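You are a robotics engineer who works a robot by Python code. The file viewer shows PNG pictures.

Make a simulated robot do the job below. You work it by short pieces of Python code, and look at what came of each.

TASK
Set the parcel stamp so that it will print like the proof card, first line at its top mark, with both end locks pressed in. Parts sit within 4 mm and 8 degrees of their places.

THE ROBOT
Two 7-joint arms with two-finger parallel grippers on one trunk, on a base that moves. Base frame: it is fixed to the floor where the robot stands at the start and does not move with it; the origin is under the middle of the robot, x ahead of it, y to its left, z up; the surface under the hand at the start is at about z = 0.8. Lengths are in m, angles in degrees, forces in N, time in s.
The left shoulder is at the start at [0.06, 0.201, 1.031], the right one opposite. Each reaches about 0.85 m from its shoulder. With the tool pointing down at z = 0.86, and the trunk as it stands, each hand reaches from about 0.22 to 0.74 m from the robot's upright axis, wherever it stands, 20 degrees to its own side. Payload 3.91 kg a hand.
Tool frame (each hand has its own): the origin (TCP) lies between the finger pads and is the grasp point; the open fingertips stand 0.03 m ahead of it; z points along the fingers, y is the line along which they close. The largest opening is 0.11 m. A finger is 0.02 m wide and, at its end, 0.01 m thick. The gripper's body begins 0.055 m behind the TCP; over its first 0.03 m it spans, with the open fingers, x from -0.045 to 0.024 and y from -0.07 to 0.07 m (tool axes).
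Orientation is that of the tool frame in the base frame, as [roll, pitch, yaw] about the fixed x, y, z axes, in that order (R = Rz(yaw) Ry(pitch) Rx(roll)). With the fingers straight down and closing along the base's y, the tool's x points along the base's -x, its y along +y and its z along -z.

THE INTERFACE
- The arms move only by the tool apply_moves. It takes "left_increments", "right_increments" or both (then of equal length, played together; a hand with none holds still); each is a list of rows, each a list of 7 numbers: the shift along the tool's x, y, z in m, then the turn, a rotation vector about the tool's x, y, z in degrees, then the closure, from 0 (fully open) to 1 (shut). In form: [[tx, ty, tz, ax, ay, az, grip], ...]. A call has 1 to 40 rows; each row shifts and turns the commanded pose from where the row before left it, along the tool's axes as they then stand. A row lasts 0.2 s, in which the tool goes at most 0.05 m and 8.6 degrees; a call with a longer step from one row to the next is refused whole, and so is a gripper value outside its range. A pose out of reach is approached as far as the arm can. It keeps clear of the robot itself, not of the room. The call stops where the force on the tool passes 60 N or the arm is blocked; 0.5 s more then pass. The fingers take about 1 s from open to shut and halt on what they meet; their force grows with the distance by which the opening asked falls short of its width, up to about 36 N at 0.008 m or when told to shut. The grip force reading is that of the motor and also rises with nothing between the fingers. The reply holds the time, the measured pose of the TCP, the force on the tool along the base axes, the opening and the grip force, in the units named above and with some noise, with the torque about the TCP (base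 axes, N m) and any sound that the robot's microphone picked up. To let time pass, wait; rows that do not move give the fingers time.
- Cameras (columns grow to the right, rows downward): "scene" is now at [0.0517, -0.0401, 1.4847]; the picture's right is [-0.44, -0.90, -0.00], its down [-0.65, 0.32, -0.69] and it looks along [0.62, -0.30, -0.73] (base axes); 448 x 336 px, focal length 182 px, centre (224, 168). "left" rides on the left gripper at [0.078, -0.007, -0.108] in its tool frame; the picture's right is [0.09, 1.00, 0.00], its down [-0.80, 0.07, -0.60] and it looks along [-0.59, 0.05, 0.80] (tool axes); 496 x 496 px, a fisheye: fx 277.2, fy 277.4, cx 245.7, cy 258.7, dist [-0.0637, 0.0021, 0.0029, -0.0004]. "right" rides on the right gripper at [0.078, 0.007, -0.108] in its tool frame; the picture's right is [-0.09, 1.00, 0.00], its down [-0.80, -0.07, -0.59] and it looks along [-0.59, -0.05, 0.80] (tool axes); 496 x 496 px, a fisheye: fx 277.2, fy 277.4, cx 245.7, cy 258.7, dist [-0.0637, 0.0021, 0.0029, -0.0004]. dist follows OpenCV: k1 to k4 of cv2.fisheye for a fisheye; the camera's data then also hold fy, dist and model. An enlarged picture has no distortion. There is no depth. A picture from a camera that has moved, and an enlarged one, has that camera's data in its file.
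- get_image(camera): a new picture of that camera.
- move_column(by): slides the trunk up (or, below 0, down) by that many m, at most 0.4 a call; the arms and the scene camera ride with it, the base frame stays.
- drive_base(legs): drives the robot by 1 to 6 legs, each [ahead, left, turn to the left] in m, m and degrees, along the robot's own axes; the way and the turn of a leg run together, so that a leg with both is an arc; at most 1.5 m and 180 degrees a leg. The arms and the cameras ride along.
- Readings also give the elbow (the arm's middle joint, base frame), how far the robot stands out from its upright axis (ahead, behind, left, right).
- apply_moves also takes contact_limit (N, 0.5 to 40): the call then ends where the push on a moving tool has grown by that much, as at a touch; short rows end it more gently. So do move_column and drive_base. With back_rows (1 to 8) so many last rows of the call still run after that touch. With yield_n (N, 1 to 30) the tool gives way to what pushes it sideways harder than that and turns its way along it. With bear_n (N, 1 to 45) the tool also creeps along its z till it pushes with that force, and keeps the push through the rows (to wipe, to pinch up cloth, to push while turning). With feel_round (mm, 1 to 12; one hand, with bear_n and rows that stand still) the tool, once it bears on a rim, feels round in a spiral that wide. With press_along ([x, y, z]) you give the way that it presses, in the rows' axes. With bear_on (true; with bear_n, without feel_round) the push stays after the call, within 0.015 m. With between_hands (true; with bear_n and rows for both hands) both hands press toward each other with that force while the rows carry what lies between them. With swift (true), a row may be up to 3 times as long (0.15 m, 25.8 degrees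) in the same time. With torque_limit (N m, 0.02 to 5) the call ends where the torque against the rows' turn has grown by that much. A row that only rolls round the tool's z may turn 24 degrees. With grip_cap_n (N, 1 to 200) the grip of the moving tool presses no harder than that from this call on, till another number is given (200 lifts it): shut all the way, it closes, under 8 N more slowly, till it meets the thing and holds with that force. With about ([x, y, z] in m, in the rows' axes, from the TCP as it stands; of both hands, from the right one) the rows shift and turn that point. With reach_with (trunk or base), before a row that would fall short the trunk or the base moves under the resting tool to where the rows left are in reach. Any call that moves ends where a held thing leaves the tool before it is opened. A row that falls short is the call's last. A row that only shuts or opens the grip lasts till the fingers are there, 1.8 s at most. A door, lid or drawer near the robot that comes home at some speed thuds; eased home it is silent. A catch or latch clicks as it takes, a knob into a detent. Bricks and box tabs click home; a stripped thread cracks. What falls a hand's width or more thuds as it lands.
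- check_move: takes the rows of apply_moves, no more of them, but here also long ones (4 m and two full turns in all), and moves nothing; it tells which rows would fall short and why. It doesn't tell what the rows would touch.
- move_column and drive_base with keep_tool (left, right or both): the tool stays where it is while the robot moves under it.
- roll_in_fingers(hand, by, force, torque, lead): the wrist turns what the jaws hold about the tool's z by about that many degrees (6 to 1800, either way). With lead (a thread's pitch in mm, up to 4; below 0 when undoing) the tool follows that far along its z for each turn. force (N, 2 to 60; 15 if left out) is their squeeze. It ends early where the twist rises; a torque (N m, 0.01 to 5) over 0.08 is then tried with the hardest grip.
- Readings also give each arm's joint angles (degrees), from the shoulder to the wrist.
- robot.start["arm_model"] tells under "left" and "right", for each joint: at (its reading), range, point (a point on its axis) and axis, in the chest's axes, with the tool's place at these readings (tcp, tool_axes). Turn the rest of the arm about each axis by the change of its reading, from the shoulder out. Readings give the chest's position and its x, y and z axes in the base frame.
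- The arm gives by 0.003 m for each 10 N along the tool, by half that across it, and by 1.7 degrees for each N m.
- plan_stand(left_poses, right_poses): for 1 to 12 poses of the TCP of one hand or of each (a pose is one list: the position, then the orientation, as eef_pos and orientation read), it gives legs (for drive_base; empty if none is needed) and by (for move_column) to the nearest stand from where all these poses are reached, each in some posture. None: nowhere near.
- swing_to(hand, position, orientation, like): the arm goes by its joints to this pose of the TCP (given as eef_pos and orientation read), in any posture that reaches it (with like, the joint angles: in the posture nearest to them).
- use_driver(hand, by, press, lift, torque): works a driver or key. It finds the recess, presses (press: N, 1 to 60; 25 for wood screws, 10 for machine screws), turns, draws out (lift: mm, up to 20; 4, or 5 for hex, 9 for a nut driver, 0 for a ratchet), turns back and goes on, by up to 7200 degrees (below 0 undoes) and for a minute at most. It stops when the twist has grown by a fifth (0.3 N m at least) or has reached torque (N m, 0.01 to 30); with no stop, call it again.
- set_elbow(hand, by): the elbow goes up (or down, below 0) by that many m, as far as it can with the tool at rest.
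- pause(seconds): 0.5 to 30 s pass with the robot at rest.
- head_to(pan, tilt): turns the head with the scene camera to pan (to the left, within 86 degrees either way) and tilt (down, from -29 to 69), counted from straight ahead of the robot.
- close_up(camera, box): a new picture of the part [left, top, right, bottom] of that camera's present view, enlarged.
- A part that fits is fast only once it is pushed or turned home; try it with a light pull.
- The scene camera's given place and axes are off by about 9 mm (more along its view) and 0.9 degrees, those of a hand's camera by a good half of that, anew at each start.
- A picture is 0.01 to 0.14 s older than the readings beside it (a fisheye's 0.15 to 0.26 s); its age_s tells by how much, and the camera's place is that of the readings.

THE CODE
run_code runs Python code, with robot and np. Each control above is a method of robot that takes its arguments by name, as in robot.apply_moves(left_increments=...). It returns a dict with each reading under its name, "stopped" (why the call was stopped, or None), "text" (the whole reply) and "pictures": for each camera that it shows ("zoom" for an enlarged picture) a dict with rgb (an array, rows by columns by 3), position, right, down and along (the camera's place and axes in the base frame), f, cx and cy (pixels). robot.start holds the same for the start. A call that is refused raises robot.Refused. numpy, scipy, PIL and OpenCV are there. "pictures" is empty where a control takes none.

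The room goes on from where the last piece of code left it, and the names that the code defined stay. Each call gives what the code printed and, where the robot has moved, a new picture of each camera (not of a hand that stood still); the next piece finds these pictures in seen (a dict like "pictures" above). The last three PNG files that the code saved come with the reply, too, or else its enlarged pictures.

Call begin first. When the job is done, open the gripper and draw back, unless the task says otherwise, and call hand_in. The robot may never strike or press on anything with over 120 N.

Request:
begin()

```text
The code runs in /workdir/runs/start0.
time_s: 0.0
left_eef_pos: [0.3769, 0.0123, 1.1271]
left_orientation: [179.9, -0.1, 180.0]
left_force: [-0.5, 0.7, 0.0]
left_torque: [-0.05, -0.02, 0.01]
left_gripper_width: 0.1102
left_grip_force: 0.1
left_joint angles: [-42.5, 21.7, -1.2, 86.2, -14.5, 85.8, 44.1]
left_elbow: [0.1518, 0.2276, 1.3557]
right_eef_pos: [0.3838, -0.4084, 1.1262]
right_orientation: [-179.9, 0.0, -179.9]
right_force: [-0.4, 0.1, 0.7]
right_torque: [-0.02, -0.01, -0.01]
right_gripper_width: 0.1101
right_grip_force: 0.0
right_joint angles: [-2.4, 4.1, -19.6, 83.3, -17.8, 86.9, -17.0]
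right_elbow: [0.0826, -0.3127, 1.3469]
trunk travel left (down, up): [-0.475, 0.115]
robot x, y, heading: [0.0013, -0.0012, 0.2]
stands out: [0.431, 0.287, 0.301, 0.478]
chest position: [0.0005, -0.0018, 1.0311]
chest axes: [[1.0, 0.0, -0.0013], [0.0, 1.0, 0.0008], [0.0013, -0.0008, 1.0]]
head pan, tilt: [-26.0, 46.7]
at 0 s; pictures: scene, right, left
```

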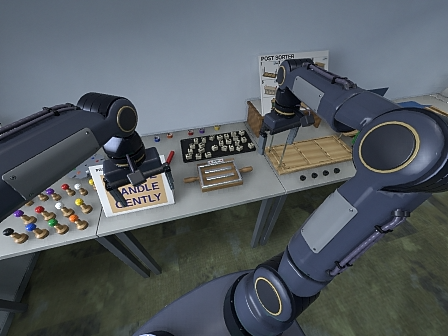

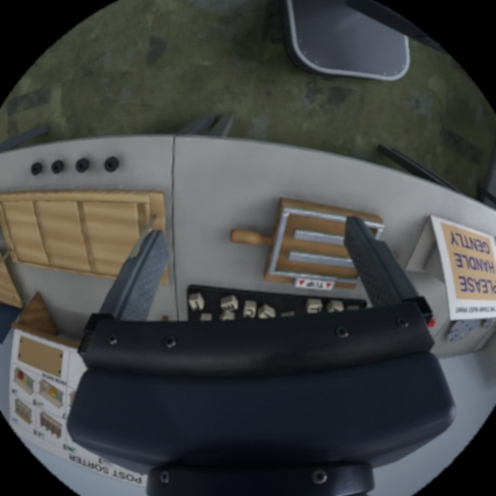

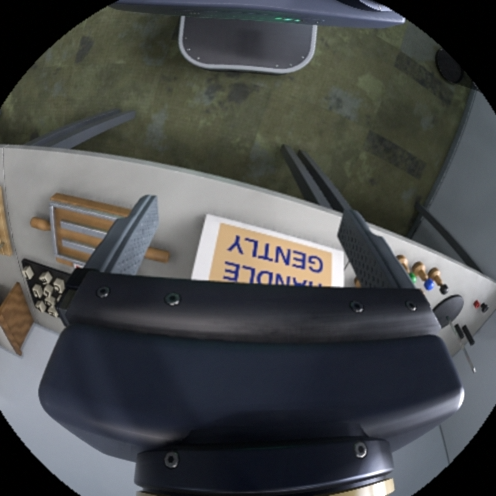

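```python
from PIL import Image
import cv2
print(robot.start.keys())
print(robot.start['text'])
def save(name, pic):
    Image.fromarray(np.asarray(pic['rgb']).astype(np.uint8)).save(name)
r = robot.close_up(camera='scene', box=[170,115,270,195])
save('a.png', r['pictures']['zoom'])
print({k:(v if k!='rgb' else v.shape) for k,v in r['pictures']['zoom'].items()})
r = robot.close_up(camera='scene', box=[80,135,200,225])
save('b.png', r['pictures']['zoom'])
r = robot.close_up(camera='right', box=[220,170,400,340])
save('c.png', r['pictures']['zoom'])
```

```text
dict_keys(['stopped', 'text', 'time_s', 'left_eef_pos', 'left_orientation', 'left_force', 'left_torque', 'left_gripper_width', 'left_grip_force', 'left_joint angles', 'left_elbow', 'right_eef_pos', 'right_orientation', 'right_force', 'right_torque', 'right_gripper_width', 'right_grip_force', 'right_joint angles', 'right_elbow', 'trunk travel left (down, up)', 'robot x, y, heading', 'stands out', 'chest position', 'chest axes', 'head pan, tilt', 'pictures', 'arm_model'])
time_s: 0.0
left_eef_pos: [0.3769, 0.0123, 1.1271]
left_orientation: [179.9, -0.1, 180.0]
left_force: [-0.5, 0.7, 0.0]
left_torque: [-0.05, -0.02, 0.01]
left_gripper_width: 0.1102
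left_grip_force: 0.1
left_joint angles: [-42.5, 21.7, -1.2, 86.2, -14.5, 85.8, 44.1]
left_elbow: [0.1518, 0.2276, 1.3557]
right_eef_pos: [0.3838, -0.4084, 1.1262]
right_orientation: [-179.9, 0.0, -179.9]
right_force: [-0.4, 0.1, 0.7]
right_torque: [-0.02, -0.01, -0.01]
right_gripper_width: 0.1101
right_grip_force: 0.0
right_joint angles: [-2.4, 4.1, -19.6, 83.3, -17.8, 86.9, -17.0]
right_elbow: [0.0826, -0.3127, 1.3469]
trunk travel left (down, up): [-0.475, 0.115]
robot x, y, heading: [0.0013, -0.0012, 0.2]
stands out: [0.431, 0.287, 0.301, 0.478]
chest position: [0.0005, -0.0018, 1.0311]
chest axes: [[1.0, 0.0, -0.0013], [0.0, 1.0, 0.0008], [0.0013, -0.0008, 1.0]]
head pan, tilt: [-26.0, 46.7]
{'position': array([ 0.0517, -0.0401,  1.4847]), 'right': array([-4.384e-01, -8.988e-01, -1.000e-04]), 'down': array([-0.6545,  0.3194, -0.6852]), 'along': array([ 0.6159, -0.3003, -0.7283]), 'f': 765.2, 'cx': 240.8, 'cy': 222.6, 'age_s': 0.035, 'rgb': (336, 448, 3)}
at 0 s; pictures: a.png, b.png, c.png
```

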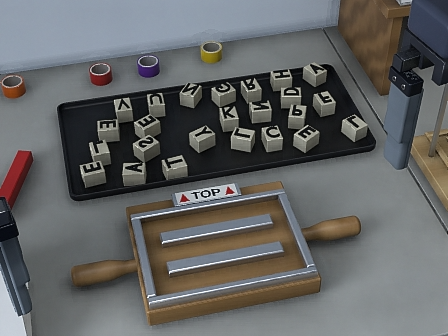

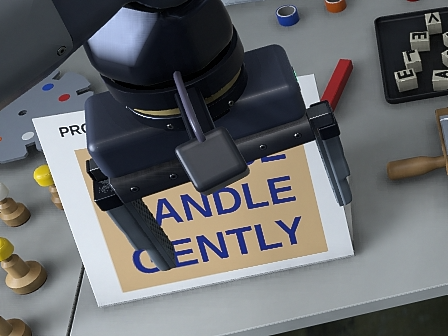

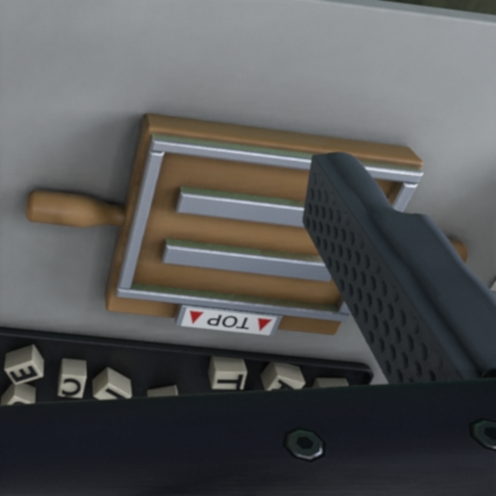

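```python
from scipy.spatial.transform import Rotation as Rot
import time, json
np.set_printoptions(precision=4, suppress=True, linewidth=160)
LAST = dict(robot.start)
def upd(r):
    global LAST
    for k,v in r.items():
        if k!='pictures': LAST[k]=v
    return r
def R_of(o): return Rot.from_euler('xyz', o, degrees=True).as_matrix()
def pose(h):
    return np.array(LAST[h+'_eef_pos'],float), R_of(LAST[h+'_orientation'])
def ray(pic,u,v):
    if 'dist' in pic and pic.get('dist') is not None:
        K=np.array([[pic['f'],0,pic['cx']],[0,pic.get('fy',pic['f']),pic['cy']],[0,0,1.]])
        p=cv2.fisheye.undistortPoints(np.array([[[u,v]]],float),K,np.array(pic['dist'],float))[0,0]
        x,y=p
    else:
        x=(u-pic['cx'])/pic['f']; y=(v-pic['cy'])/pic['f']
    d=np.array(pic['along'])+x*np.array(pic['right'])+y*np.array(pic['down'])
    return np.array(pic['position']), d/np.linalg.norm(d)
def hit(pic,u,v,z):
    o,d=ray(pic,u,v); return o+d*(z-o[2])/d[2]
sc=robot.start['pictures']['scene']
print({k:v for k,v in robot.start['pictures']['right'].items() if k!='rgb'})
for n,(u,v) in dict(edge1=(100,236),edge2=(283,192),stamp=(220,175),tray=(217,145),trayFR=(245,130),trayFL=(181,139)).items():
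    print(n,hit(sc,u,v,0.8))
print(robot.start['arm_model'])
r=upd(robot.apply_moves(left_increments=[[0.01,0.04,0,0,0,0,0]]*6))
print(r['text'])
r = robot.close_up(camera='scene', box=[80,135,200,225])
save('b.png', r['pictures']['zoom'])
```

```text
{'position': array([ 0.3063, -0.4002,  1.2344]), 'right': array([0.0869, 0.9962, 0.0009]), 'down': array([ 0.8012, -0.0704,  0.5942]), 'along': array([ 0.5919, -0.051 , -0.8043]), 'f': 277.2, 'cx': 245.7, 'cy': 258.7, 'fy': 277.4, 'dist': array([-0.0637,  0.0021,  0.0029, -0.0004]), 'model': 'fisheye', 'age_s': 0.177}
edge1 [0.5179 0.2595 0.8   ]
edge2 [ 0.376  -0.4995  0.8   ]
stamp [ 0.5964 -0.2835  0.8   ]
tray [ 0.8149 -0.3666  0.8   ]
trayFR [ 0.8726 -0.5904  0.8   ]
trayFL [ 0.9623 -0.1938  0.8   ]
{'left': {'at': [-42.48, 21.68, -1.21, 86.18, -14.53, 85.8, 44.11], 'range': [[-129.0, 129.0], [-84.0, 118.0], [-147.0, 147.0], [2.0, 152.0], [-164.0, 164.0], [-115.0, 115.0], [-172.0, 172.0]], 'point': [[0.0588, 0.1469, -0.151], [0.0586, 0.2022, 0.0001], [0.0861, 0.2109, 0.0974], [0.1503, 0.231, 0.3242], [0.2218, 0.1617, 0.3171], [0.3738, 0.0144, 0.3019], [0.3739, 0.0143, 0.2319]], 'axis': [[-0.0013, 0.3437, 0.9391], [0.6756, 0.6926, -0.2526], [-0.2712, -0.085, -0.9588], [0.6609, 0.7077, -0.2497], [-0.7162, 0.6942, 0.0716], [0.696, 0.718, 0.0006], [-0.0016, 0.0008, 1.0]], 'slides': [False, False, False, False, False, False, False], 'tcp': [0.3741, 0.0142, 0.0969], 'tool_axes': [[-1.0, 0.0, -0.0016], [0.0, 1.0, -0.0008], [0.0016, -0.0008, -1.0]]}, 'right': {'at': [-2.42, 4.15, -19.58, 83.29, -17.77, 86.86, -16.96], 'range': [[-129.0, 129.0], [-84.0, 118.0], [-147.0, 147.0], [2.0, 152.0], [-164.0, 164.0], [-115.0, 115.0], [-172.0, 172.0]], 'point': [[0.0588, -0.1455, -0.1508], [0.0586, -0.2006, 0.0005], [0.0658, -0.2349, 0.0956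], [0.0826, -0.315, 0.3176], [0.178, -0.3441, 0.3123], [0.3806, -0.406, 0.3011], [0.3807, -0.406, 0.2311]], 'axis': [[0.0013, 0.3422, -0.9397], [-0.0427, 0.9388, 0.3418], [0.071, -0.3384, 0.9383], [0.2937, 0.9061, 0.3045], [0.955, -0.2918, -0.0528], [0.2922, 0.9564, -0.0002], [0.0019, -0.0008, -1.0]], 'slides': [False, False, False, False, False, False, False], 'tcp': [0.381, -0.4061, 0.0961], 'tool_axes': [[-1.0, 0.0004, -0.0019], [0.0004, 1.0, -0.0008], [0.0019, -0.0008, -1.0]]}}
time_s: 2.1
left_eef_pos: [0.3178, 0.2539, 1.1265]
left_orientation: [179.8, -0.1, 180.0]
left_force: [0.9, 0.3, -1.3]
left_torque: [0.02, 0.02, -0.02]
left_gripper_width: 0.1102
left_grip_force: 0.1
left_joint angles: [-26.5, -8.3, -12.5, 104.4, -21.3, 89.0, 15.5]
left_elbow: [0.0166, 0.3396, 1.3381]
right_eef_pos: [0.384, -0.4082, 1.1266]
right_orientation: [180.0, -0.1, -179.9]
right_force: [0.0, -0.3, -0.9]
right_torque: [-0.03, -0.07, -0.02]
right_gripper_width: 0.1101
right_grip_force: 0.2
right_joint angles: [-2.3, 4.3, -19.6, 83.1, -17.7, 86.9, -17.1]
right_elbow: [0.085, -0.3171, 1.3498]
left joints allow a turn about the tool's z of: [190.0, -160.0]
trunk travel left (down, up): [-0.475, 0.115]
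robot x, y, heading: [0.0013, -0.0012, 0.2]
stands out: [0.431, 0.287, 0.407, 0.478]
chest position: [0.0006, -0.0008, 1.0303]
chest axes: [[1.0, 0.0001, -0.001], [-0.0001, 1.0, 0.0002], [0.001, -0.0002, 1.0]]
head pan, tilt: [-26.0, 46.7]
at 2 s; pictures: scene, left, b.png
```

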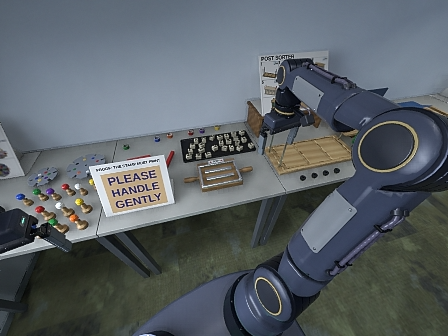

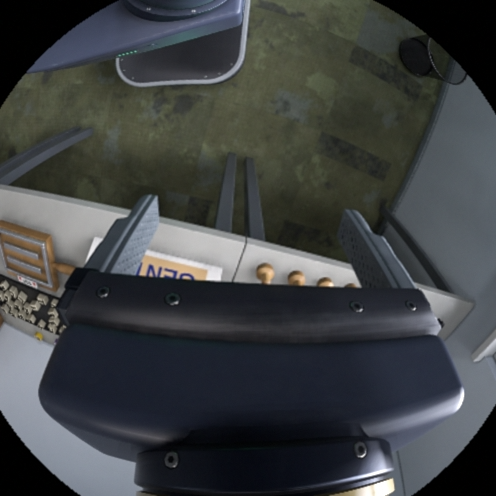

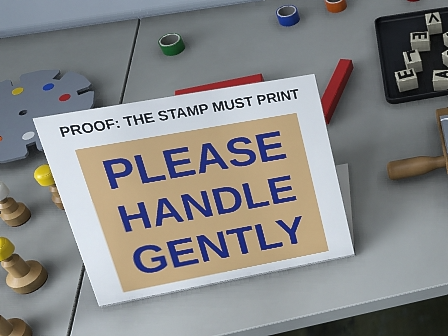

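```python
r=upd(robot.head_to(pan=0,tilt=69))
print(r['text'])
p=robot.get_image(camera='scene')['pictures']['scene']
def big(name,pic,s=2):
    im=Image.fromarray(np.asarray(pic['rgb']).astype(np.uint8)); im.resize((im.width*s,im.height*s),Image.BICUBIC).save(name)
big('a.png',p)
P0=p
L0=robot.start['pictures']['left']; R0=robot.start['pictures']['right']
# base corners
for z in (0.1,0.2,0.3):
    print(z,hit(L0,180,45,z),hit(L0,316,45,z),hit(L0,248,71,z), hit(R0,330,73,z),hit(R0,410,60,z))
pl=robot.get_image(camera='left')['pictures']['left']; pr=robot.get_image(camera='right')['pictures']['right']
big('b.png',pl); big('c.png',pr)
```

```text
time_s: 3.5
left_eef_pos: [0.3169, 0.2532, 1.1275]
left_orientation: [179.8, -0.1, 180.0]
left_force: [-0.3, -0.2, 0.4]
left_torque: [-0.01, -0.02, 0.04]
left_gripper_width: 0.1102
left_grip_force: 0.1
left_joint angles: [-26.5, -8.5, -12.5, 104.4, -21.3, 89.1, 15.5]
left_elbow: [0.0149, 0.3382, 1.336]
right_eef_pos: [0.384, -0.4082, 1.1266]
right_orientation: [180.0, -0.1, -179.9]
right_force: [-0.7, 0.2, -1.6]
right_torque: [0.0, 0.0, -0.05]
right_gripper_width: 0.1101
right_grip_force: 0.0
right_joint angles: [-2.3, 4.3, -19.6, 83.1, -17.7, 86.9, -17.1]
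right_elbow: [0.085, -0.3171, 1.3498]
trunk travel left (down, up): [-0.475, 0.115]
robot x, y, heading: [0.0013, -0.0012, 0.2]
stands out: [0.431, 0.287, 0.407, 0.478]
chest position: [0.0006, -0.0008, 1.0303]
chest axes: [[1.0, 0.0, -0.001], [0.0, 1.0, 0.0002], [0.001, -0.0002, 1.0]]
head pan, tilt: [0.1, 68.7]
0.1 [ 0.1119 -0.2731  0.1   ] [0.0607 0.262  0.1   ] [0.2281 0.0067 0.1   ] [ 0.2456 -0.0533  0.1   ] [0.1106 0.3518 0.1   ]
0.2 [ 0.1285 -0.2486  0.2   ] [0.0817 0.2392 0.2   ] [0.2344 0.0065 0.2   ] [ 0.251  -0.0839  0.2   ] [0.1279 0.2856 0.2   ]
0.3 [ 0.145  -0.2241  0.3   ] [0.1028 0.2165 0.3   ] [0.2407 0.0063 0.3   ] [ 0.2563 -0.1145  0.3   ] [0.1451 0.2193 0.3   ]
at 3 s; pictures: scene, a.png, b.png, c.png
```

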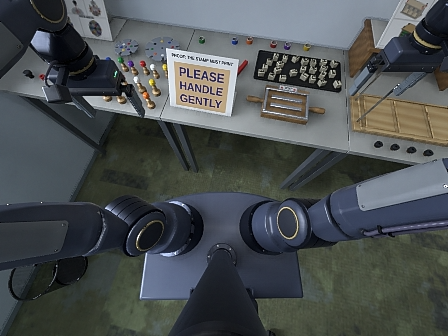

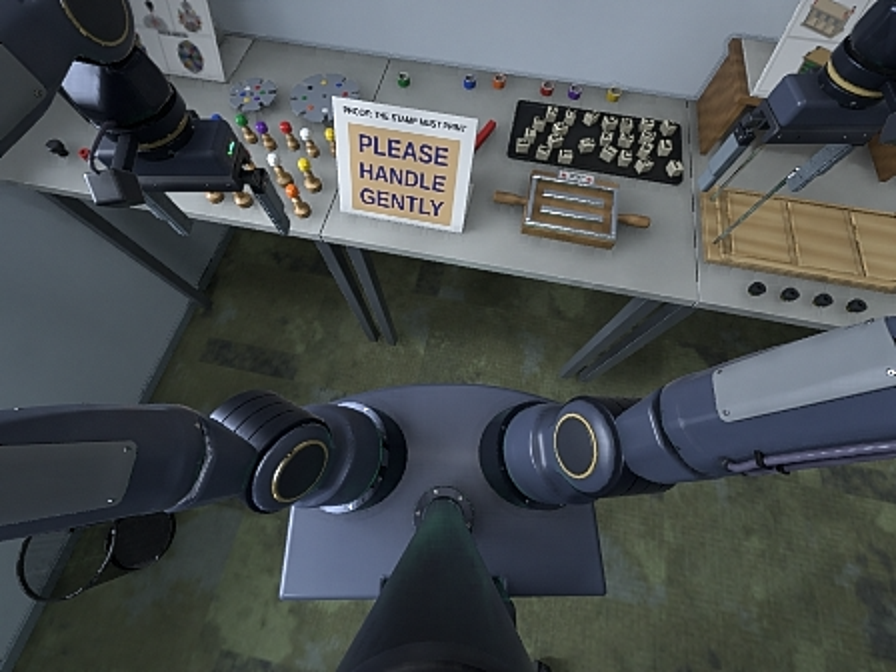

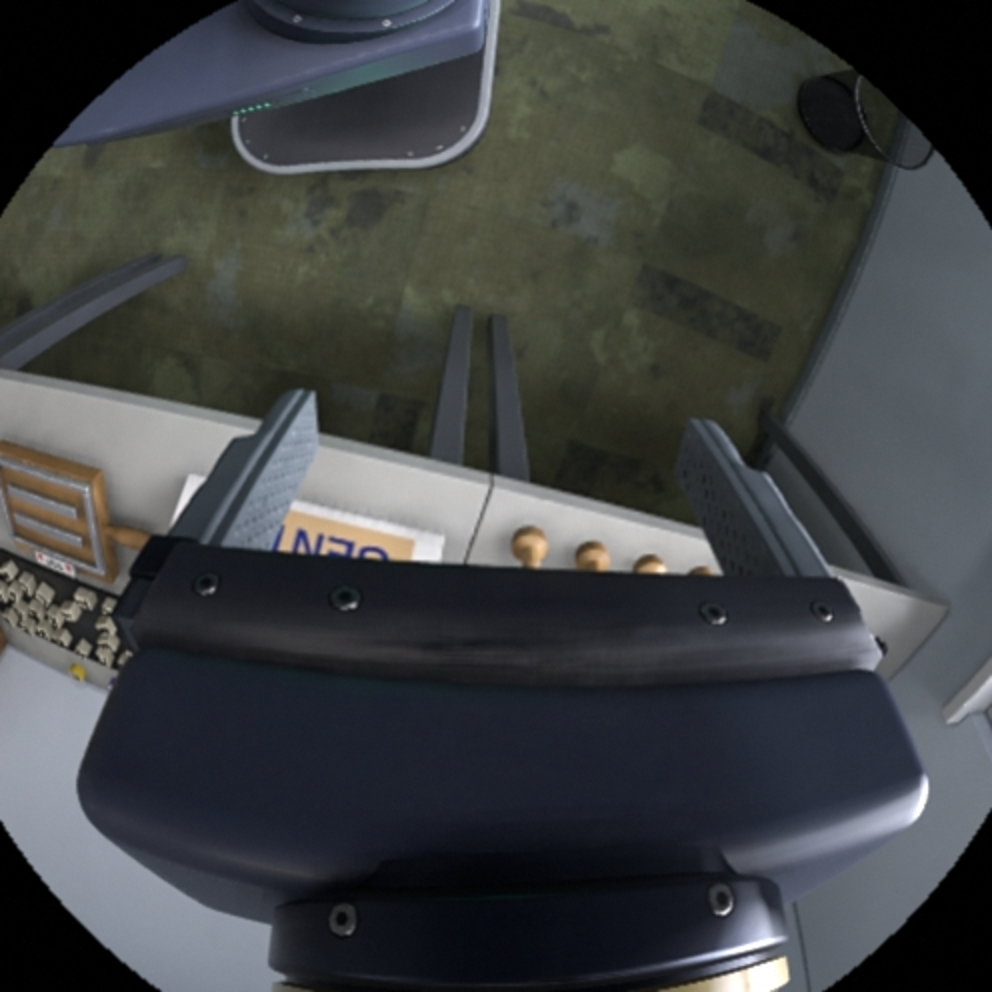

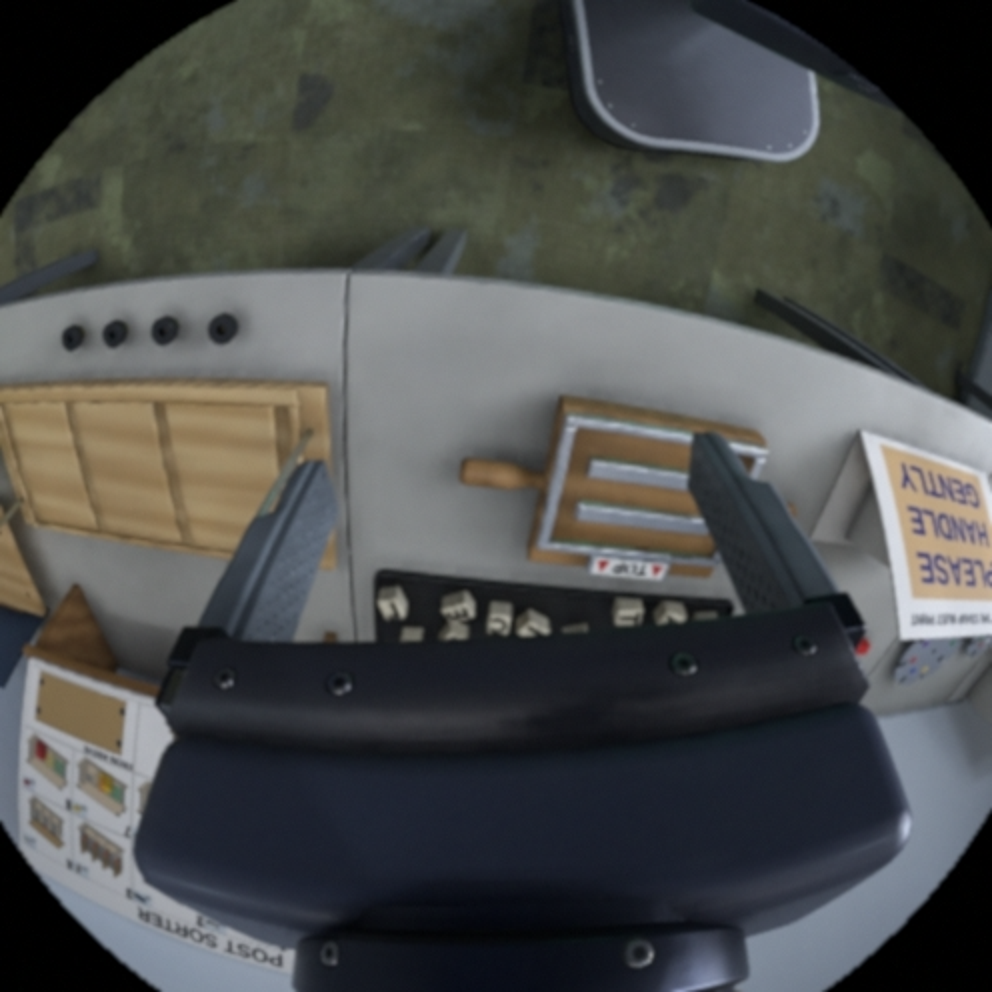

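```python
p=P0
for n,(u,v,z) in dict(edgeL=(160,119,.8),edgeR=(348,153,.8),legL=(195,171,0),legR=(283,188,0),chestfront=(220,192,.87),chestfront2=(220,192,.8),
   trayNL=(254,78,.81),trayNR=(341,92,.81),trayFL=(259,50,.81),trayFR=(341,61,.81),stampNL=(261,116,.8),stampNR=(307,124,.8),hL=(248,98,.82),hR=(325,111,.82),
   cardR=(231,116,.8),cardL=(170,106,.8),rod=(357,121,.81),back=(270,42,.8)).items():
    print(n,hit(p,u,v,z))
# triangulate the seam corner for table height
def tri(obs):
    A=np.zeros((3,3));b=np.zeros(3)
    for pic,u,v in obs:
        o,d=ray(pic,u,v); M=np.eye(3)-np.outer(d,d); A+=M; b+=M@o
    x=np.linalg.solve(A,b)
    return x,[np.linalg.norm((np.eye(3)-np.outer(ray(pic,u,v)[1],ray(pic,u,v)[1]))@(x-ray(pic,u,v)[0])) for pic,u,v in obs]
print(tri([(P0,348,152),(pr,174.5,135.5)]))
print(tri([(P0,160,119),(pl,246,237)]))
print(tri([(P0,325,111),(pr,231,235),(L0,31,222)]))
print(tri([(pl,120,80),(pr,405,75)]))
print(robot.plan_stand(right_poses=[[0.85,-0.5,0.84,180,0,170],[0.88,-0.22,0.84,180,0,170],[0.55,-0.3,0.86,180,0,170]]))
```

```text
edgeL [0.5132 0.2764 0.8   ]
edgeR [ 0.3515 -0.4942  0.8   ]
legL [0.57   0.2477 0.    ]
legR [ 0.4218 -0.4845  0.    ]
chestfront [0.1751 0.0132 0.87  ]
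chestfront2 [0.1922 0.0148 0.8   ]
trayNL [ 0.7374 -0.1404  0.81  ]
trayNR [ 0.6534 -0.5302  0.81  ]
trayFL [ 0.9263 -0.1769  0.81  ]
trayFR [ 0.849  -0.5754  0.81  ]
stampNL [ 0.5292 -0.1602  0.8   ]
stampNR [ 0.4883 -0.3532  0.8   ]
hL [ 0.6096 -0.105   0.82  ]
hR [ 0.5401 -0.4298  0.82  ]
cardR [ 0.5291 -0.0299  0.8   ]
cardL [0.5825 0.2408 0.8   ]
rod [ 0.4966 -0.5615  0.81  ]
back [ 1.0007 -0.2418  0.8   ]
(array([ 0.3803, -0.533 ,  0.7503]), [np.float64(0.0003018545494900138), np.float64(0.00030185454949001203)])
(array([0.5027, 0.2711, 0.8127]), [np.float64(0.0009382838622930242), np.float64(0.0009382838622929763)])
(array([ 0.5468, -0.443 ,  0.8216]), [np.float64(0.012051400148871006), np.float64(0.009087650188384554), np.float64(0.008022811412607843)])
(array([ 0.2312, -0.0288,  0.6481]), [np.float64(0.018357214372015936), np.float64(0.018357214372015918)])
{'stopped': None, 'text': 'legs: [[0.375, -0.075, 0.0]]\nby: -0.2', 'legs': [[0.375, -0.075, 0.0]], 'by': -0.2, 'pictures': {}}
at 3 s; pictures: scene
```

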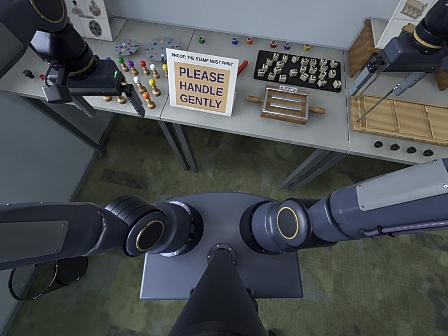

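```python
GRIP={'left':0.0,'right':0.0}
def rows_to(p0,R0,p1,R1,g,step=0.04,astep=8.0,nmin=1):
    rv=Rot.from_matrix(R0.T@R1).as_rotvec()
    ang=np.degrees(np.linalg.norm(rv))
    n=max(nmin,int(np.ceil(np.linalg.norm(p1-p0)/step)),int(np.ceil(ang/astep)))
    rows=[];R=R0.copy();dR=Rot.from_rotvec(rv/n).as_matrix()
    for i in range(n):
        t=R.T@(p1-p0)/n
        rows.append([float(x) for x in (*t,*np.degrees(rv/n),g)])
        R=R@dR
    return rows
def path(h,wps,g=None,step=0.04,astep=8.0,hold=0,**kw):
    p,R=pose(h)
    if g is None: g=GRIP[h]
    GRIP[h]=g
    rows=[]
    for wp in wps:
        p1=np.array(wp[0],float); R1=R if wp[1] is None else wp[1]
        rows+=rows_to(p,R,p1,R1,g,wp[2] if len(wp)>2 else step,astep)
        p,R=p1,R1
    rows+=[[0,0,0,0,0,0,g]]*hold
    while rows:
        r=upd(robot.apply_moves(**{h+'_increments':rows[:40]},**kw)); rows=rows[40:]
        if r['stopped']: print('STOPPED',r['stopped']); break
    return r
def goto(h,p,R=None,**kw): return path(h,[(p,R)],**kw)
def Rdown(yaw,tilt=0):
    # yaw: heading (deg) that the hand camera looks toward; tilt>0 swings the fingers back toward the camera side
    return Rot.from_euler('z',yaw,degrees=True).as_matrix()@np.diag([-1.,1,-1])@Rot.from_euler('y',tilt,degrees=True).as_matrix()
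def st(h='right'):
    print(h,LAST['time_s'],LAST[h+'_eef_pos'],LAST[h+'_orientation'],'F',LAST[h+'_force'],'w',LAST[h+'_gripper_width'],'gf',LAST[h+'_grip_force'],'J',LAST[h+'_joint angles'],'el',LAST[h+'_elbow'],'chest',LAST['chest position'])
r=goto('right',[0.36,-0.2,1.127],Rdown(0)); st()
r=upd(robot.move_column(by=0.07))
r=upd(robot.drive_base(legs=[[0,0,-11.9],[0.17,-0.01,0]])); print(r['text'])
p=robot.get_image(camera='scene')['pictures']['scene']; big('a.png',p); P1=p
```

```text
right 5.8 [0.3602, -0.1991, 1.1274] [-179.9, -0.1, -179.9] F [-0.6, -0.2, -0.1] w 0.1101 gf 0.0 J [-20.7, 1.8, -1.5, 98.5, -18.8, 86.8, 21.5] el [0.0665, -0.3134, 1.3495] chest [0.0005, -0.0005, 1.0303]
time_s: 9.8
left_eef_pos: [0.5317, 0.134, 1.1959]
left_orientation: [-180.0, -0.2, 167.8]
left_force: [0.0, -0.1, -0.4]
left_torque: [0.02, -0.01, 0.02]
left_gripper_width: 0.1102
left_grip_force: 0.1
left_joint angles: [-28.2, -8.4, -13.9, 104.3, -21.4, 89.3, 15.8]
left_elbow: [0.2564, 0.2812, 1.4041]
right_eef_pos: [0.4787, -0.3163, 1.1962]
right_orientation: [-180.0, -0.2, 167.8]
right_force: [0.0, 0.1, -1.1]
right_torque: [0.02, 0.02, -0.03]
right_gripper_width: 0.1101
right_grip_force: 0.1
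right_joint angles: [-20.2, 1.8, -0.8, 98.4, -18.8, 86.9, 21.6]
right_elbow: [0.173, -0.3675, 1.4197]
trunk travel left (down, up): [-0.544, 0.046]
robot x, y, heading: [0.1661, -0.043, -12.2]
stands out: [0.41, 0.287, 0.409, 0.385]
chest position: [0.1699, -0.0454, 1.1011]
chest axes: [[0.9776, -0.2105, -0.0013], [0.2105, 0.9776, -0.0001], [0.0013, -0.0002, 1.0]]
head pan, tilt: [0.1, 68.7]
at 10 s; pictures: scene, right, left, a.png
```

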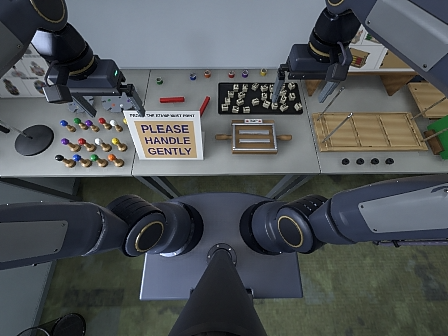

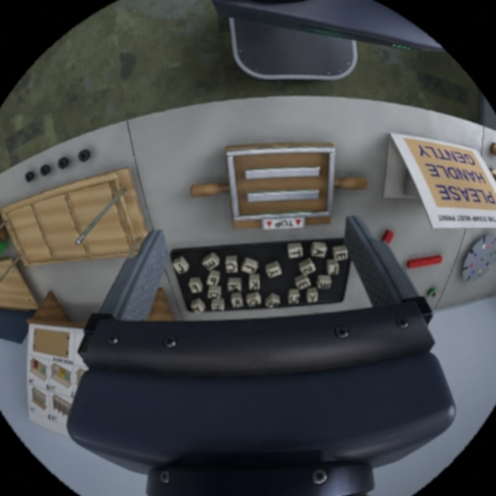

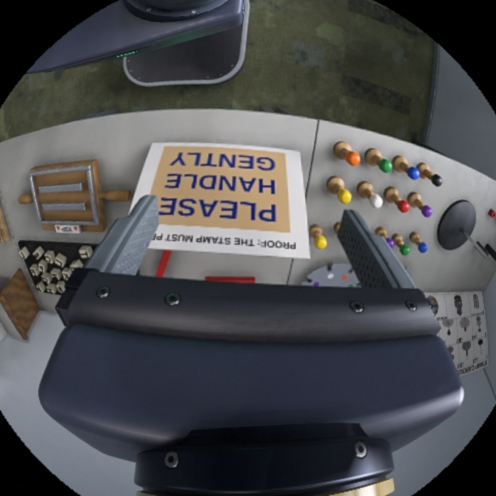

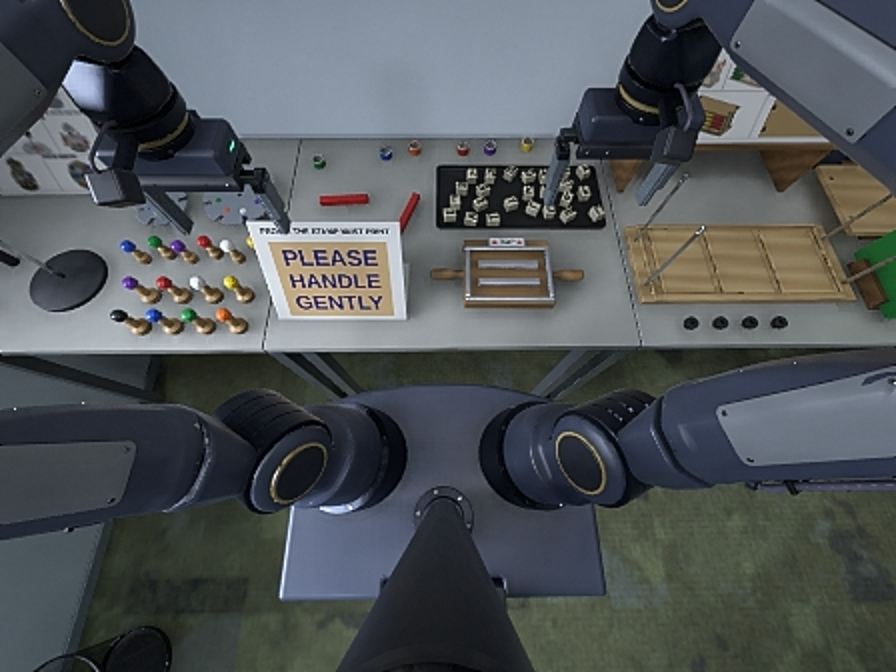

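```python
HD=-12.0
cH,sH=np.cos(np.radians(HD)),np.sin(np.radians(HD))
def T(u,w,z): return np.array([u*cH-w*sH,u*sH+w*cH,z])
def iT(p): return np.array([p[0]*cH+p[1]*sH,-p[0]*sH+p[1]*cH,p[2]])
for n,(u,v,z) in dict(edge=(220,174,.8),stamp=(254,137,.83),rod1=(324,143,.82),rod2=(318,119,.82),tray=(260,98,.81)).items(): print(n,iT(hit(P1,u,v,z)))
pr=robot.get_image(camera='right')['pictures']['right']
print('rod top',iT(tri([(P1,351,114.5),(pr,79,241)])[0]))
r=goto('right',T(0.58,-0.155,0.97),Rdown(HD),hold=2); st()
def zoom(cam,box): return robot.close_up(camera=cam,box=[float(b) for b in box])['pictures']['zoom']
z=zoom('right',[110,80,390,330]); big('a.png',z); print({k:(v if k!='rgb' else v.shape) for k,v in z.items()})
```

```text
edge [0.4606 0.0061 0.8   ]
stamp [ 0.6216 -0.1424  0.83  ]
rod1 [ 0.5969 -0.4494  0.82  ]
rod2 [ 0.723  -0.4468  0.82  ]
tray [ 0.8551 -0.1894  0.81  ]
rod top [ 0.6307 -0.4814  0.9792]
right 11.6 [0.534, -0.2711, 0.9698] [-180.0, -0.1, 167.8] F [0.6, 0.1, 0.7] w 0.1101 gf 0.0 J [-16.8, 28.8, -4.4, 113.6, -24.9, 45.2, 31.7] el [0.3231, -0.3439, 1.3932] chest [0.1695, -0.0451, 1.1011]
{'position': array([ 0.4584, -0.2478,  1.0783]), 'right': array([0.2972, 0.9548, 0.0002]), 'down': array([ 0.7688, -0.2394,  0.593 ]), 'along': array([ 0.5662, -0.1761, -0.8052]), 'f': 348.1, 'cx': 237.6, 'cy': 355.5, 'age_s': 0.18, 'rgb': (496, 496, 3)}
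at 12 s; pictures: scene, right, a.png
```

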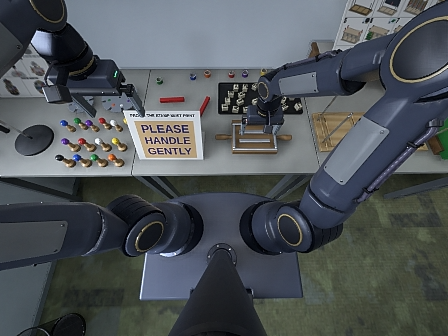

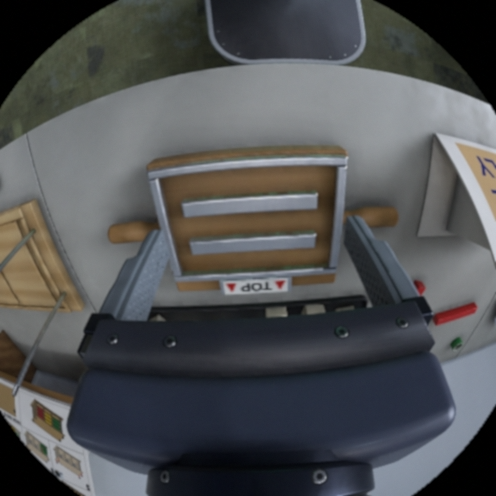

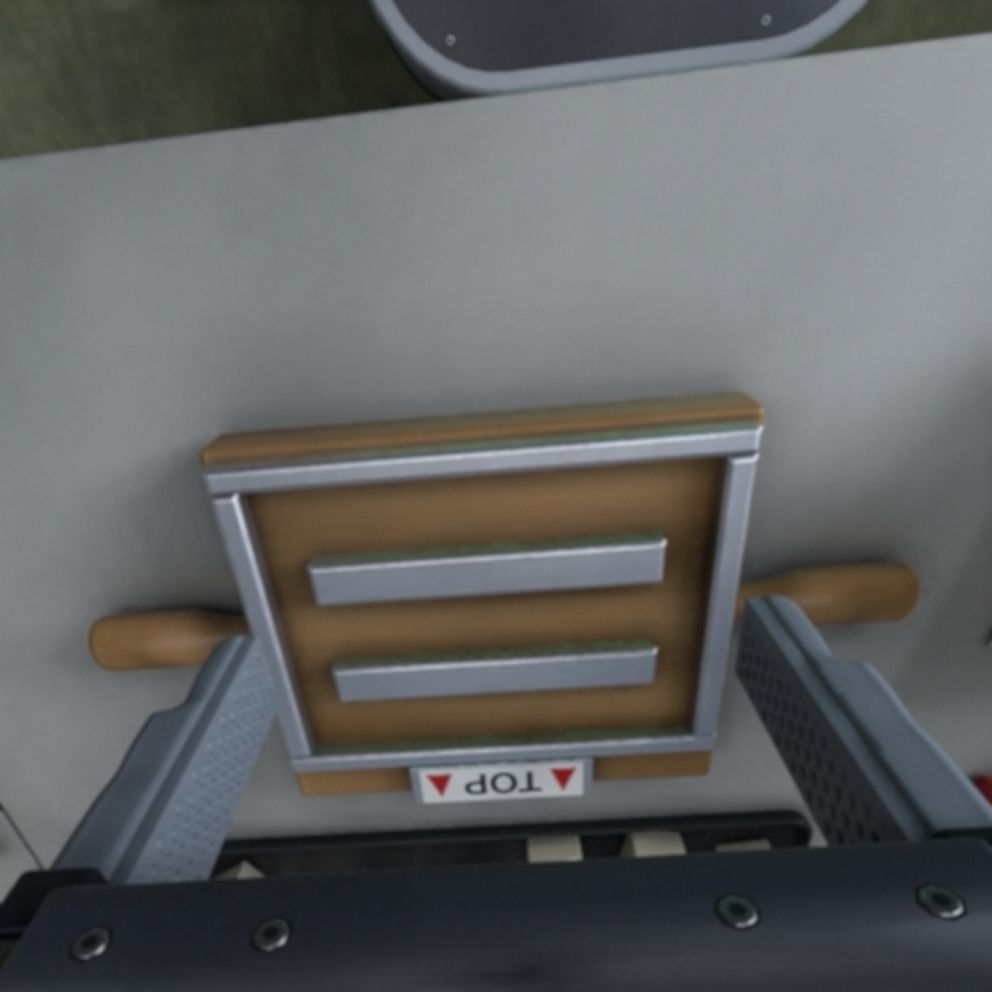

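```python
pr2=robot.get_image(camera='right')['pictures']['right']
def show(n,obs):
    x,e=tri(obs); print(n,iT(x),np.round(e,4))
show('seam',[(pr,128,120),(pr2,27.5,131)])
show('TOP L tri',[(pr,297,222),(pr2,281,284)])
show('div end',[(pr,246,171),(pr2,182,203)])
show('handle',[(pr,192,190),(pr2,109,234)])
for u,v in [(198,303),(312,296),(180,264),(340,254)]: print(iT(hit(pr,u,v,0.785)))
for u,v in [(410,263),(440,259),(385,238)]: print('red',iT(hit(pr,u,v,0.775)))
for u,v in [(160,101),(184,99),(208,97),(201,112)]: print('red',iT(hit(P1,u,v,0.775)))
pl=robot.get_image(camera='left')['pictures']['left']
show('card top R',[(pr,432,228),(P1,200,111.5)])
show('card top L',[(pl,310,258),(P1,124,111)])
print('card bottom',iT(hit(P1,203,160,.76)),iT(hit(P1,139,160,.76)))
```

```text
seam [ 0.477  -0.4304  0.7967] [0.0021 0.0021]
TOP L tri [ 0.7227 -0.1249  0.8311] [0.0002 0.0002]
div end [ 0.6034 -0.2161  0.8444] [0.0025 0.0025]
handle [ 0.6363 -0.3205  0.8259] [0.0019 0.0019]
[ 0.9726 -0.3785  0.785 ]
[ 0.9755 -0.0713  0.785 ]
[ 0.8379 -0.3962  0.785 ]
[ 0.8431 -0.0089  0.785 ]
red [0.9006 0.2223 0.775 ]
red [0.8976 0.3432 0.775 ]
red [0.8114 0.1156 0.775 ]
red [0.868  0.3183 0.775 ]
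red [0.8808 0.1957 0.775 ]
red [0.8937 0.0719 0.775 ]
red [0.7987 0.1041 0.775 ]
card top R [0.6481 0.0786 0.9823] [0.0088 0.0088]
card top L [0.6313 0.3451 0.9938] [0.0006 0.0006]
card bottom [0.5426 0.0854 0.76  ] [0.543  0.3786 0.76  ]
at 12 s; pictures: none, as the robot has not moved
```

```python
r=goto('right',T(0.58,-0.18,1.02),Rdown(HD))
r=upd(robot.drive_base(legs=[[0.11,0,0]],contact_limit=10)); print(r['text'])
r=goto('right',T(0.82,-0.19,1.0),Rdown(HD),hold=2); st()
z=zoom('right',[100,90,400,320]); big('a.png',z)
```

```text
time_s: 15.2
left_eef_pos: [0.6374, 0.1117, 1.197]
left_orientation: [-180.0, -0.1, 167.9]
left_force: [-0.3, -0.2, 0.4]
left_torque: [0.01, 0.02, 0.02]
left_gripper_width: 0.1102
left_grip_force: 0.0
left_joint angles: [-28.2, -8.6, -13.8, 104.4, -21.5, 89.3, 15.9]
left_elbow: [0.3615, 0.2592, 1.4078]
right_eef_pos: [0.6374, -0.3194, 1.0221]
right_orientation: [179.9, -0.1, 168.4]
right_force: [-0.4, 0.2, 0.7]
right_torque: [0.01, -0.02, -0.04]
right_gripper_width: 0.1101
right_grip_force: 0.1
right_joint angles: [-15.0, 21.0, -3.6, 110.9, -22.6, 54.5, 25.4]
right_elbow: [0.3899, -0.3828, 1.4056]
trunk travel left (down, up): [-0.544, 0.046]
robot x, y, heading: [0.277, -0.0668, -12.0]
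stands out: [0.461, 0.287, 0.409, 0.346]
chest position: [0.2761, -0.0695, 1.1007]
chest axes: [[0.9776, -0.2105, -0.001], [0.2105, 0.9776, -0.0002], [0.0011, 0.0, 1.0]]
head pan, tilt: [0.1, 68.7]
right 16.6 [0.7613, -0.3577, 0.9982] [179.9, 0.2, 167.9] F [-0.5, 0.7, -0.1] w 0.1101 gf 0.0 J [-9.2, 39.7, -3.8, 83.5, -20.1, 60.6, 16.8] el [0.487, -0.3835, 1.3578] chest [0.2763, -0.0696, 1.1007]
at 17 s; pictures: scene, right, left, a.png
```

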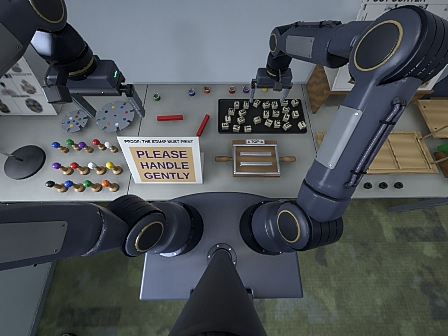

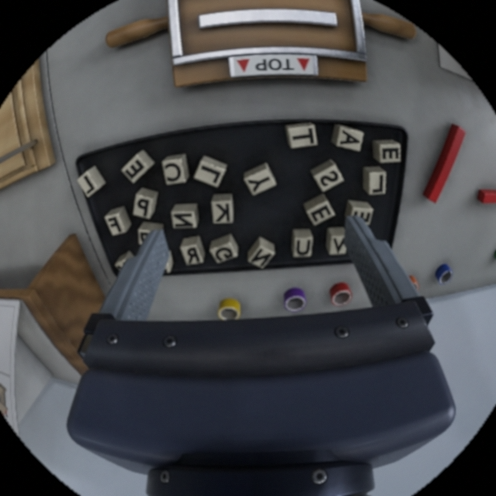

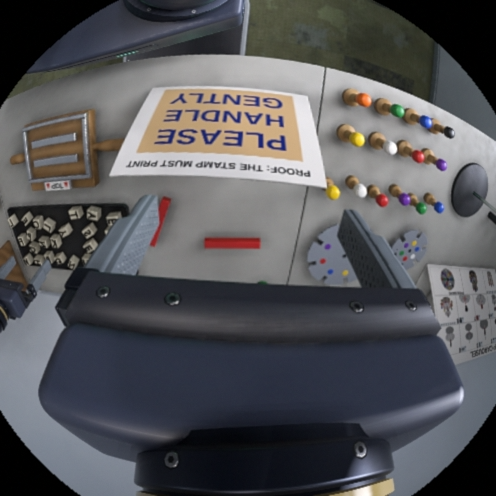

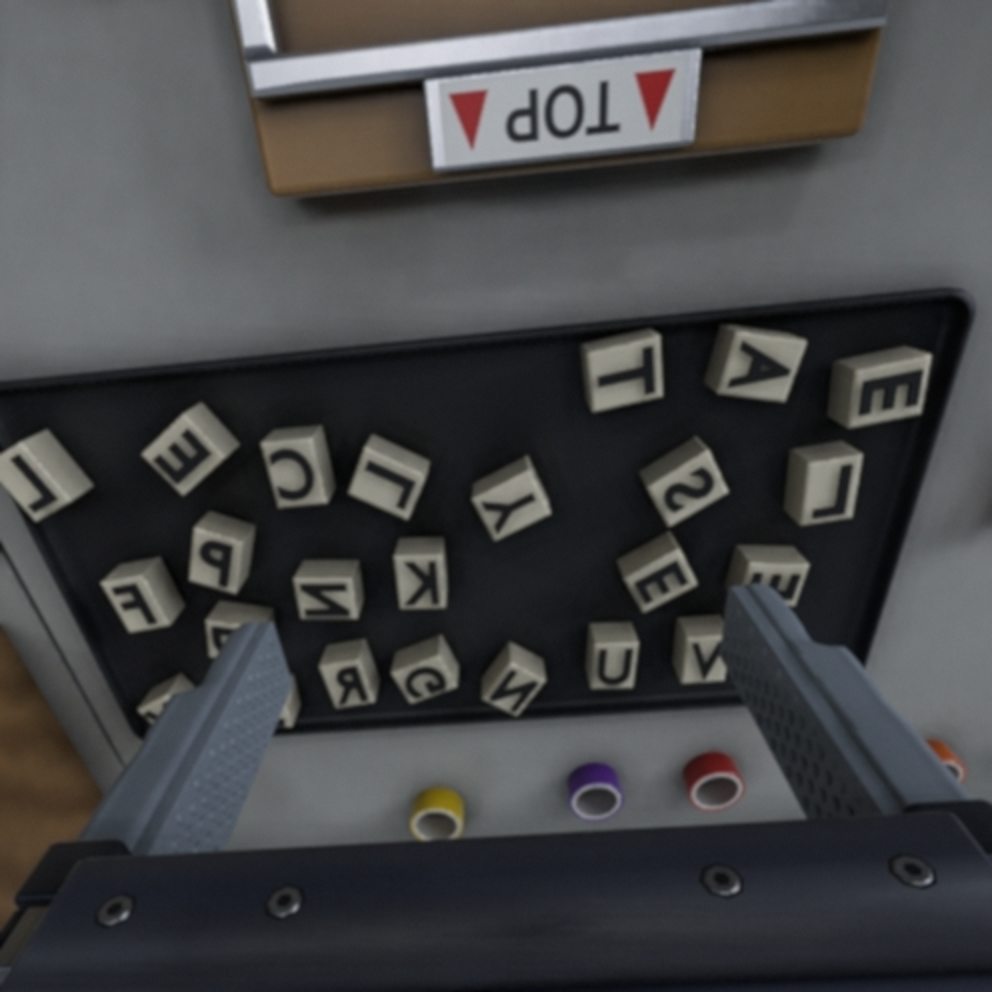

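```python
def campose(pic):
    Rc=np.column_stack([pic['right'],pic['down'],pic['along']]); U,_,Vt=np.linalg.svd(Rc)
    return np.array(pic['position'],float),U@Vt
DEL={'right':np.zeros(6),'left':np.zeros(6),'scene':np.zeros(6)}
def cpose(pic,d=None):
    p,Rc=campose(pic)
    if d is None: d=DEL[pic.get('cam','scene')]
    return p+Rc@d[:3], Rc@Rot.from_rotvec(d[3:]).as_matrix()
def proj(pic,X,d=None):
    p,Rc=cpose(pic,d); Y=(np.asarray(X,float)-p)@Rc
    x=Y[...,0]/Y[...,2]; y=Y[...,1]/Y[...,2]
    if pic.get('dist') is not None:
        r=np.hypot(Y[...,0],Y[...,1])+1e-12; th=np.arctan2(r,Y[...,2]); k=pic['dist']
        td=th*(1+k[0]*th**2+k[1]*th**4+k[2]*th**6+k[3]*th**8)
        return np.stack([pic['cx']+pic['f']*td*Y[...,0]/r,pic['cy']+pic['fy']*td*Y[...,1]/r],-1)
    return np.stack([pic['cx']+pic['f']*x,pic['cy']+pic['f']*y],-1)
def ray(pic,u,v):
    if pic.get('dist') is not None:
        K=np.array([[pic['f'],0,pic['cx']],[0,pic.get('fy',pic['f']),pic['cy']],[0,0,1.]])
        x,y=cv2.fisheye.undistortPoints(np.array([[[u,v]]],float),K,np.array(pic['dist'],float))[0,0]
    else:
        x=(u-pic['cx'])/pic['f']; y=(v-pic['cy'])/pic['f']
    p,Rc=cpose(pic); d=Rc@np.array([x,y,1.]); return p,d/np.linalg.norm(d)
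def TT(U,W,z): return np.stack([U*cH-W*sH,U*sH+W*cH,np.zeros_like(U)+z],-1)
def ortho(pic,uc,wc,z,hu,hw,res=0.0004):
    # picture as seen from the robot: up = +u, left = +w
    nu=int(round(2*hu/res))+1; nw=int(round(2*hw/res))+1
    U,W=np.meshgrid(uc+hu-np.arange(nu)*res,wc+hw-np.arange(nw)*res,indexing='ij')
    q=proj(pic,TT(U,W,z)).astype(np.float32)
    return cv2.remap(np.asarray(pic['rgb']).astype(np.uint8),q[...,0],q[...,1],cv2.INTER_CUBIC)
def img(cam):
    p=robot.get_image(camera=cam)['pictures'][cam]; p['cam']=cam; return p
def zoom(cam,box):
    p=robot.close_up(camera=cam,box=[float(b) for b in box])['pictures']['zoom']; p['cam']=cam; return p
def zoom_at(cam,pts,ref=None,margin=6,minsz=84):
    ref=ref or img(cam)
    q=proj(ref,np.array(pts)); lo=q.min(0)-margin; hi=q.max(0)+margin
    c=(lo+hi)/2; s=max((hi-lo).max(),minsz)/2
    H,Wd=ref['rgb'].shape[:2]
    box=[max(0,c[0]-s),max(0,c[1]-s),min(Wd,c[0]+s),min(H,c[1]+s)]
    return zoom(cam,box)
def wr(name,a): Image.fromarray(a).save(name)
CAL=[]
def cap():
    ref=img('right')
    zs=[]
    for wc in (-0.10,-0.20,-0.30):
        pts=[T(0.86+a,wc+b,0.825) for a in(-.075,.075) for b in (-.06,.06)]
        try: zs.append(zoom_at('right',pts,ref))
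        except Exception as e: print('zoomfail',e)
    CAL.append(dict(ref=ref,zs=zs,pos=LAST['right_eef_pos'],ori=LAST['right_orientation']))
cap()
for (u,w,z,yaw,tilt) in [(0.85,-0.12,0.96,0,0),(0.84,-0.28,0.95,0,0),(0.86,-0.27,0.99,75,0),(0.86,-0.12,0.99,-75,0)]:
    r=goto('right',T(u,w,z),Rdown(HD+yaw,tilt),hold=3); st(); cap()
o=[ortho(c['ref'],0.86,-0.19,0.825,0.11,0.22,0.001) for c in CAL]
wr('a.png',np.vstack([np.hstack(o[0:2]),np.hstack(o[2:4]),np.hstack([o[4],o[4]*0])]))
print([ (z['position'],z['along']) for z in CAL[-1]['zs']])
```

```text
right 17.8 [0.8047, -0.2936, 0.9587] [179.9, -0.1, 167.8] F [0.0, -0.8, -1.1] w 0.1101 gf 0.1 J [-14.3, 51.3, -3.4, 74.7, -19.7, 59.9, 22.9] el [0.5377, -0.3467, 1.3204] chest [0.2765, -0.0695, 1.1002]
right 20.1 [0.7679, -0.4499, 0.9498] [-179.8, -0.1, 168.3] F [0.0, -0.9, 0.2] w 0.1101 gf 0.0 J [2.0, 44.9, -4.7, 77.2, -20.0, 57.7, 5.1] el [0.5062, -0.416, 1.3226] chest [0.2764, -0.07, 1.1002]
right 22.8 [0.7831, -0.4411, 0.992] [179.9, 0.0, -117.0] F [0.6, -0.6, -0.3] w 0.1101 gf 0.0 J [8.5, 44.0, 11.4, 72.0, -30.5, 67.7, -62.8] el [0.4939, -0.4419, 1.3141] chest [0.2763, -0.07, 1.1002]
right 27.7 [0.8162, -0.2957, 0.9902] [179.8, 0.1, 93.0] F [-0.8, -0.5, -0.5] w 0.1101 gf 0.1 J [-23.4, 51.5, -18.5, 70.2, -6.0, 63.5, 88.8] el [0.5316, -0.3021, 1.3328] chest [0.2765, -0.0695, 1.0999]
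[(array([ 0.8186, -0.216 ,  1.0996]), array([-0.0155, -0.5951, -0.8035])), (array([ 0.8186, -0.216 ,  1.0996]), array([-0.0155, -0.5951, -0.8035])), (array([ 0.8186, -0.216 ,  1.0996]), array([-0.0155, -0.5951, -0.8035]))]
at 28 s; pictures: scene, right, a.png
```

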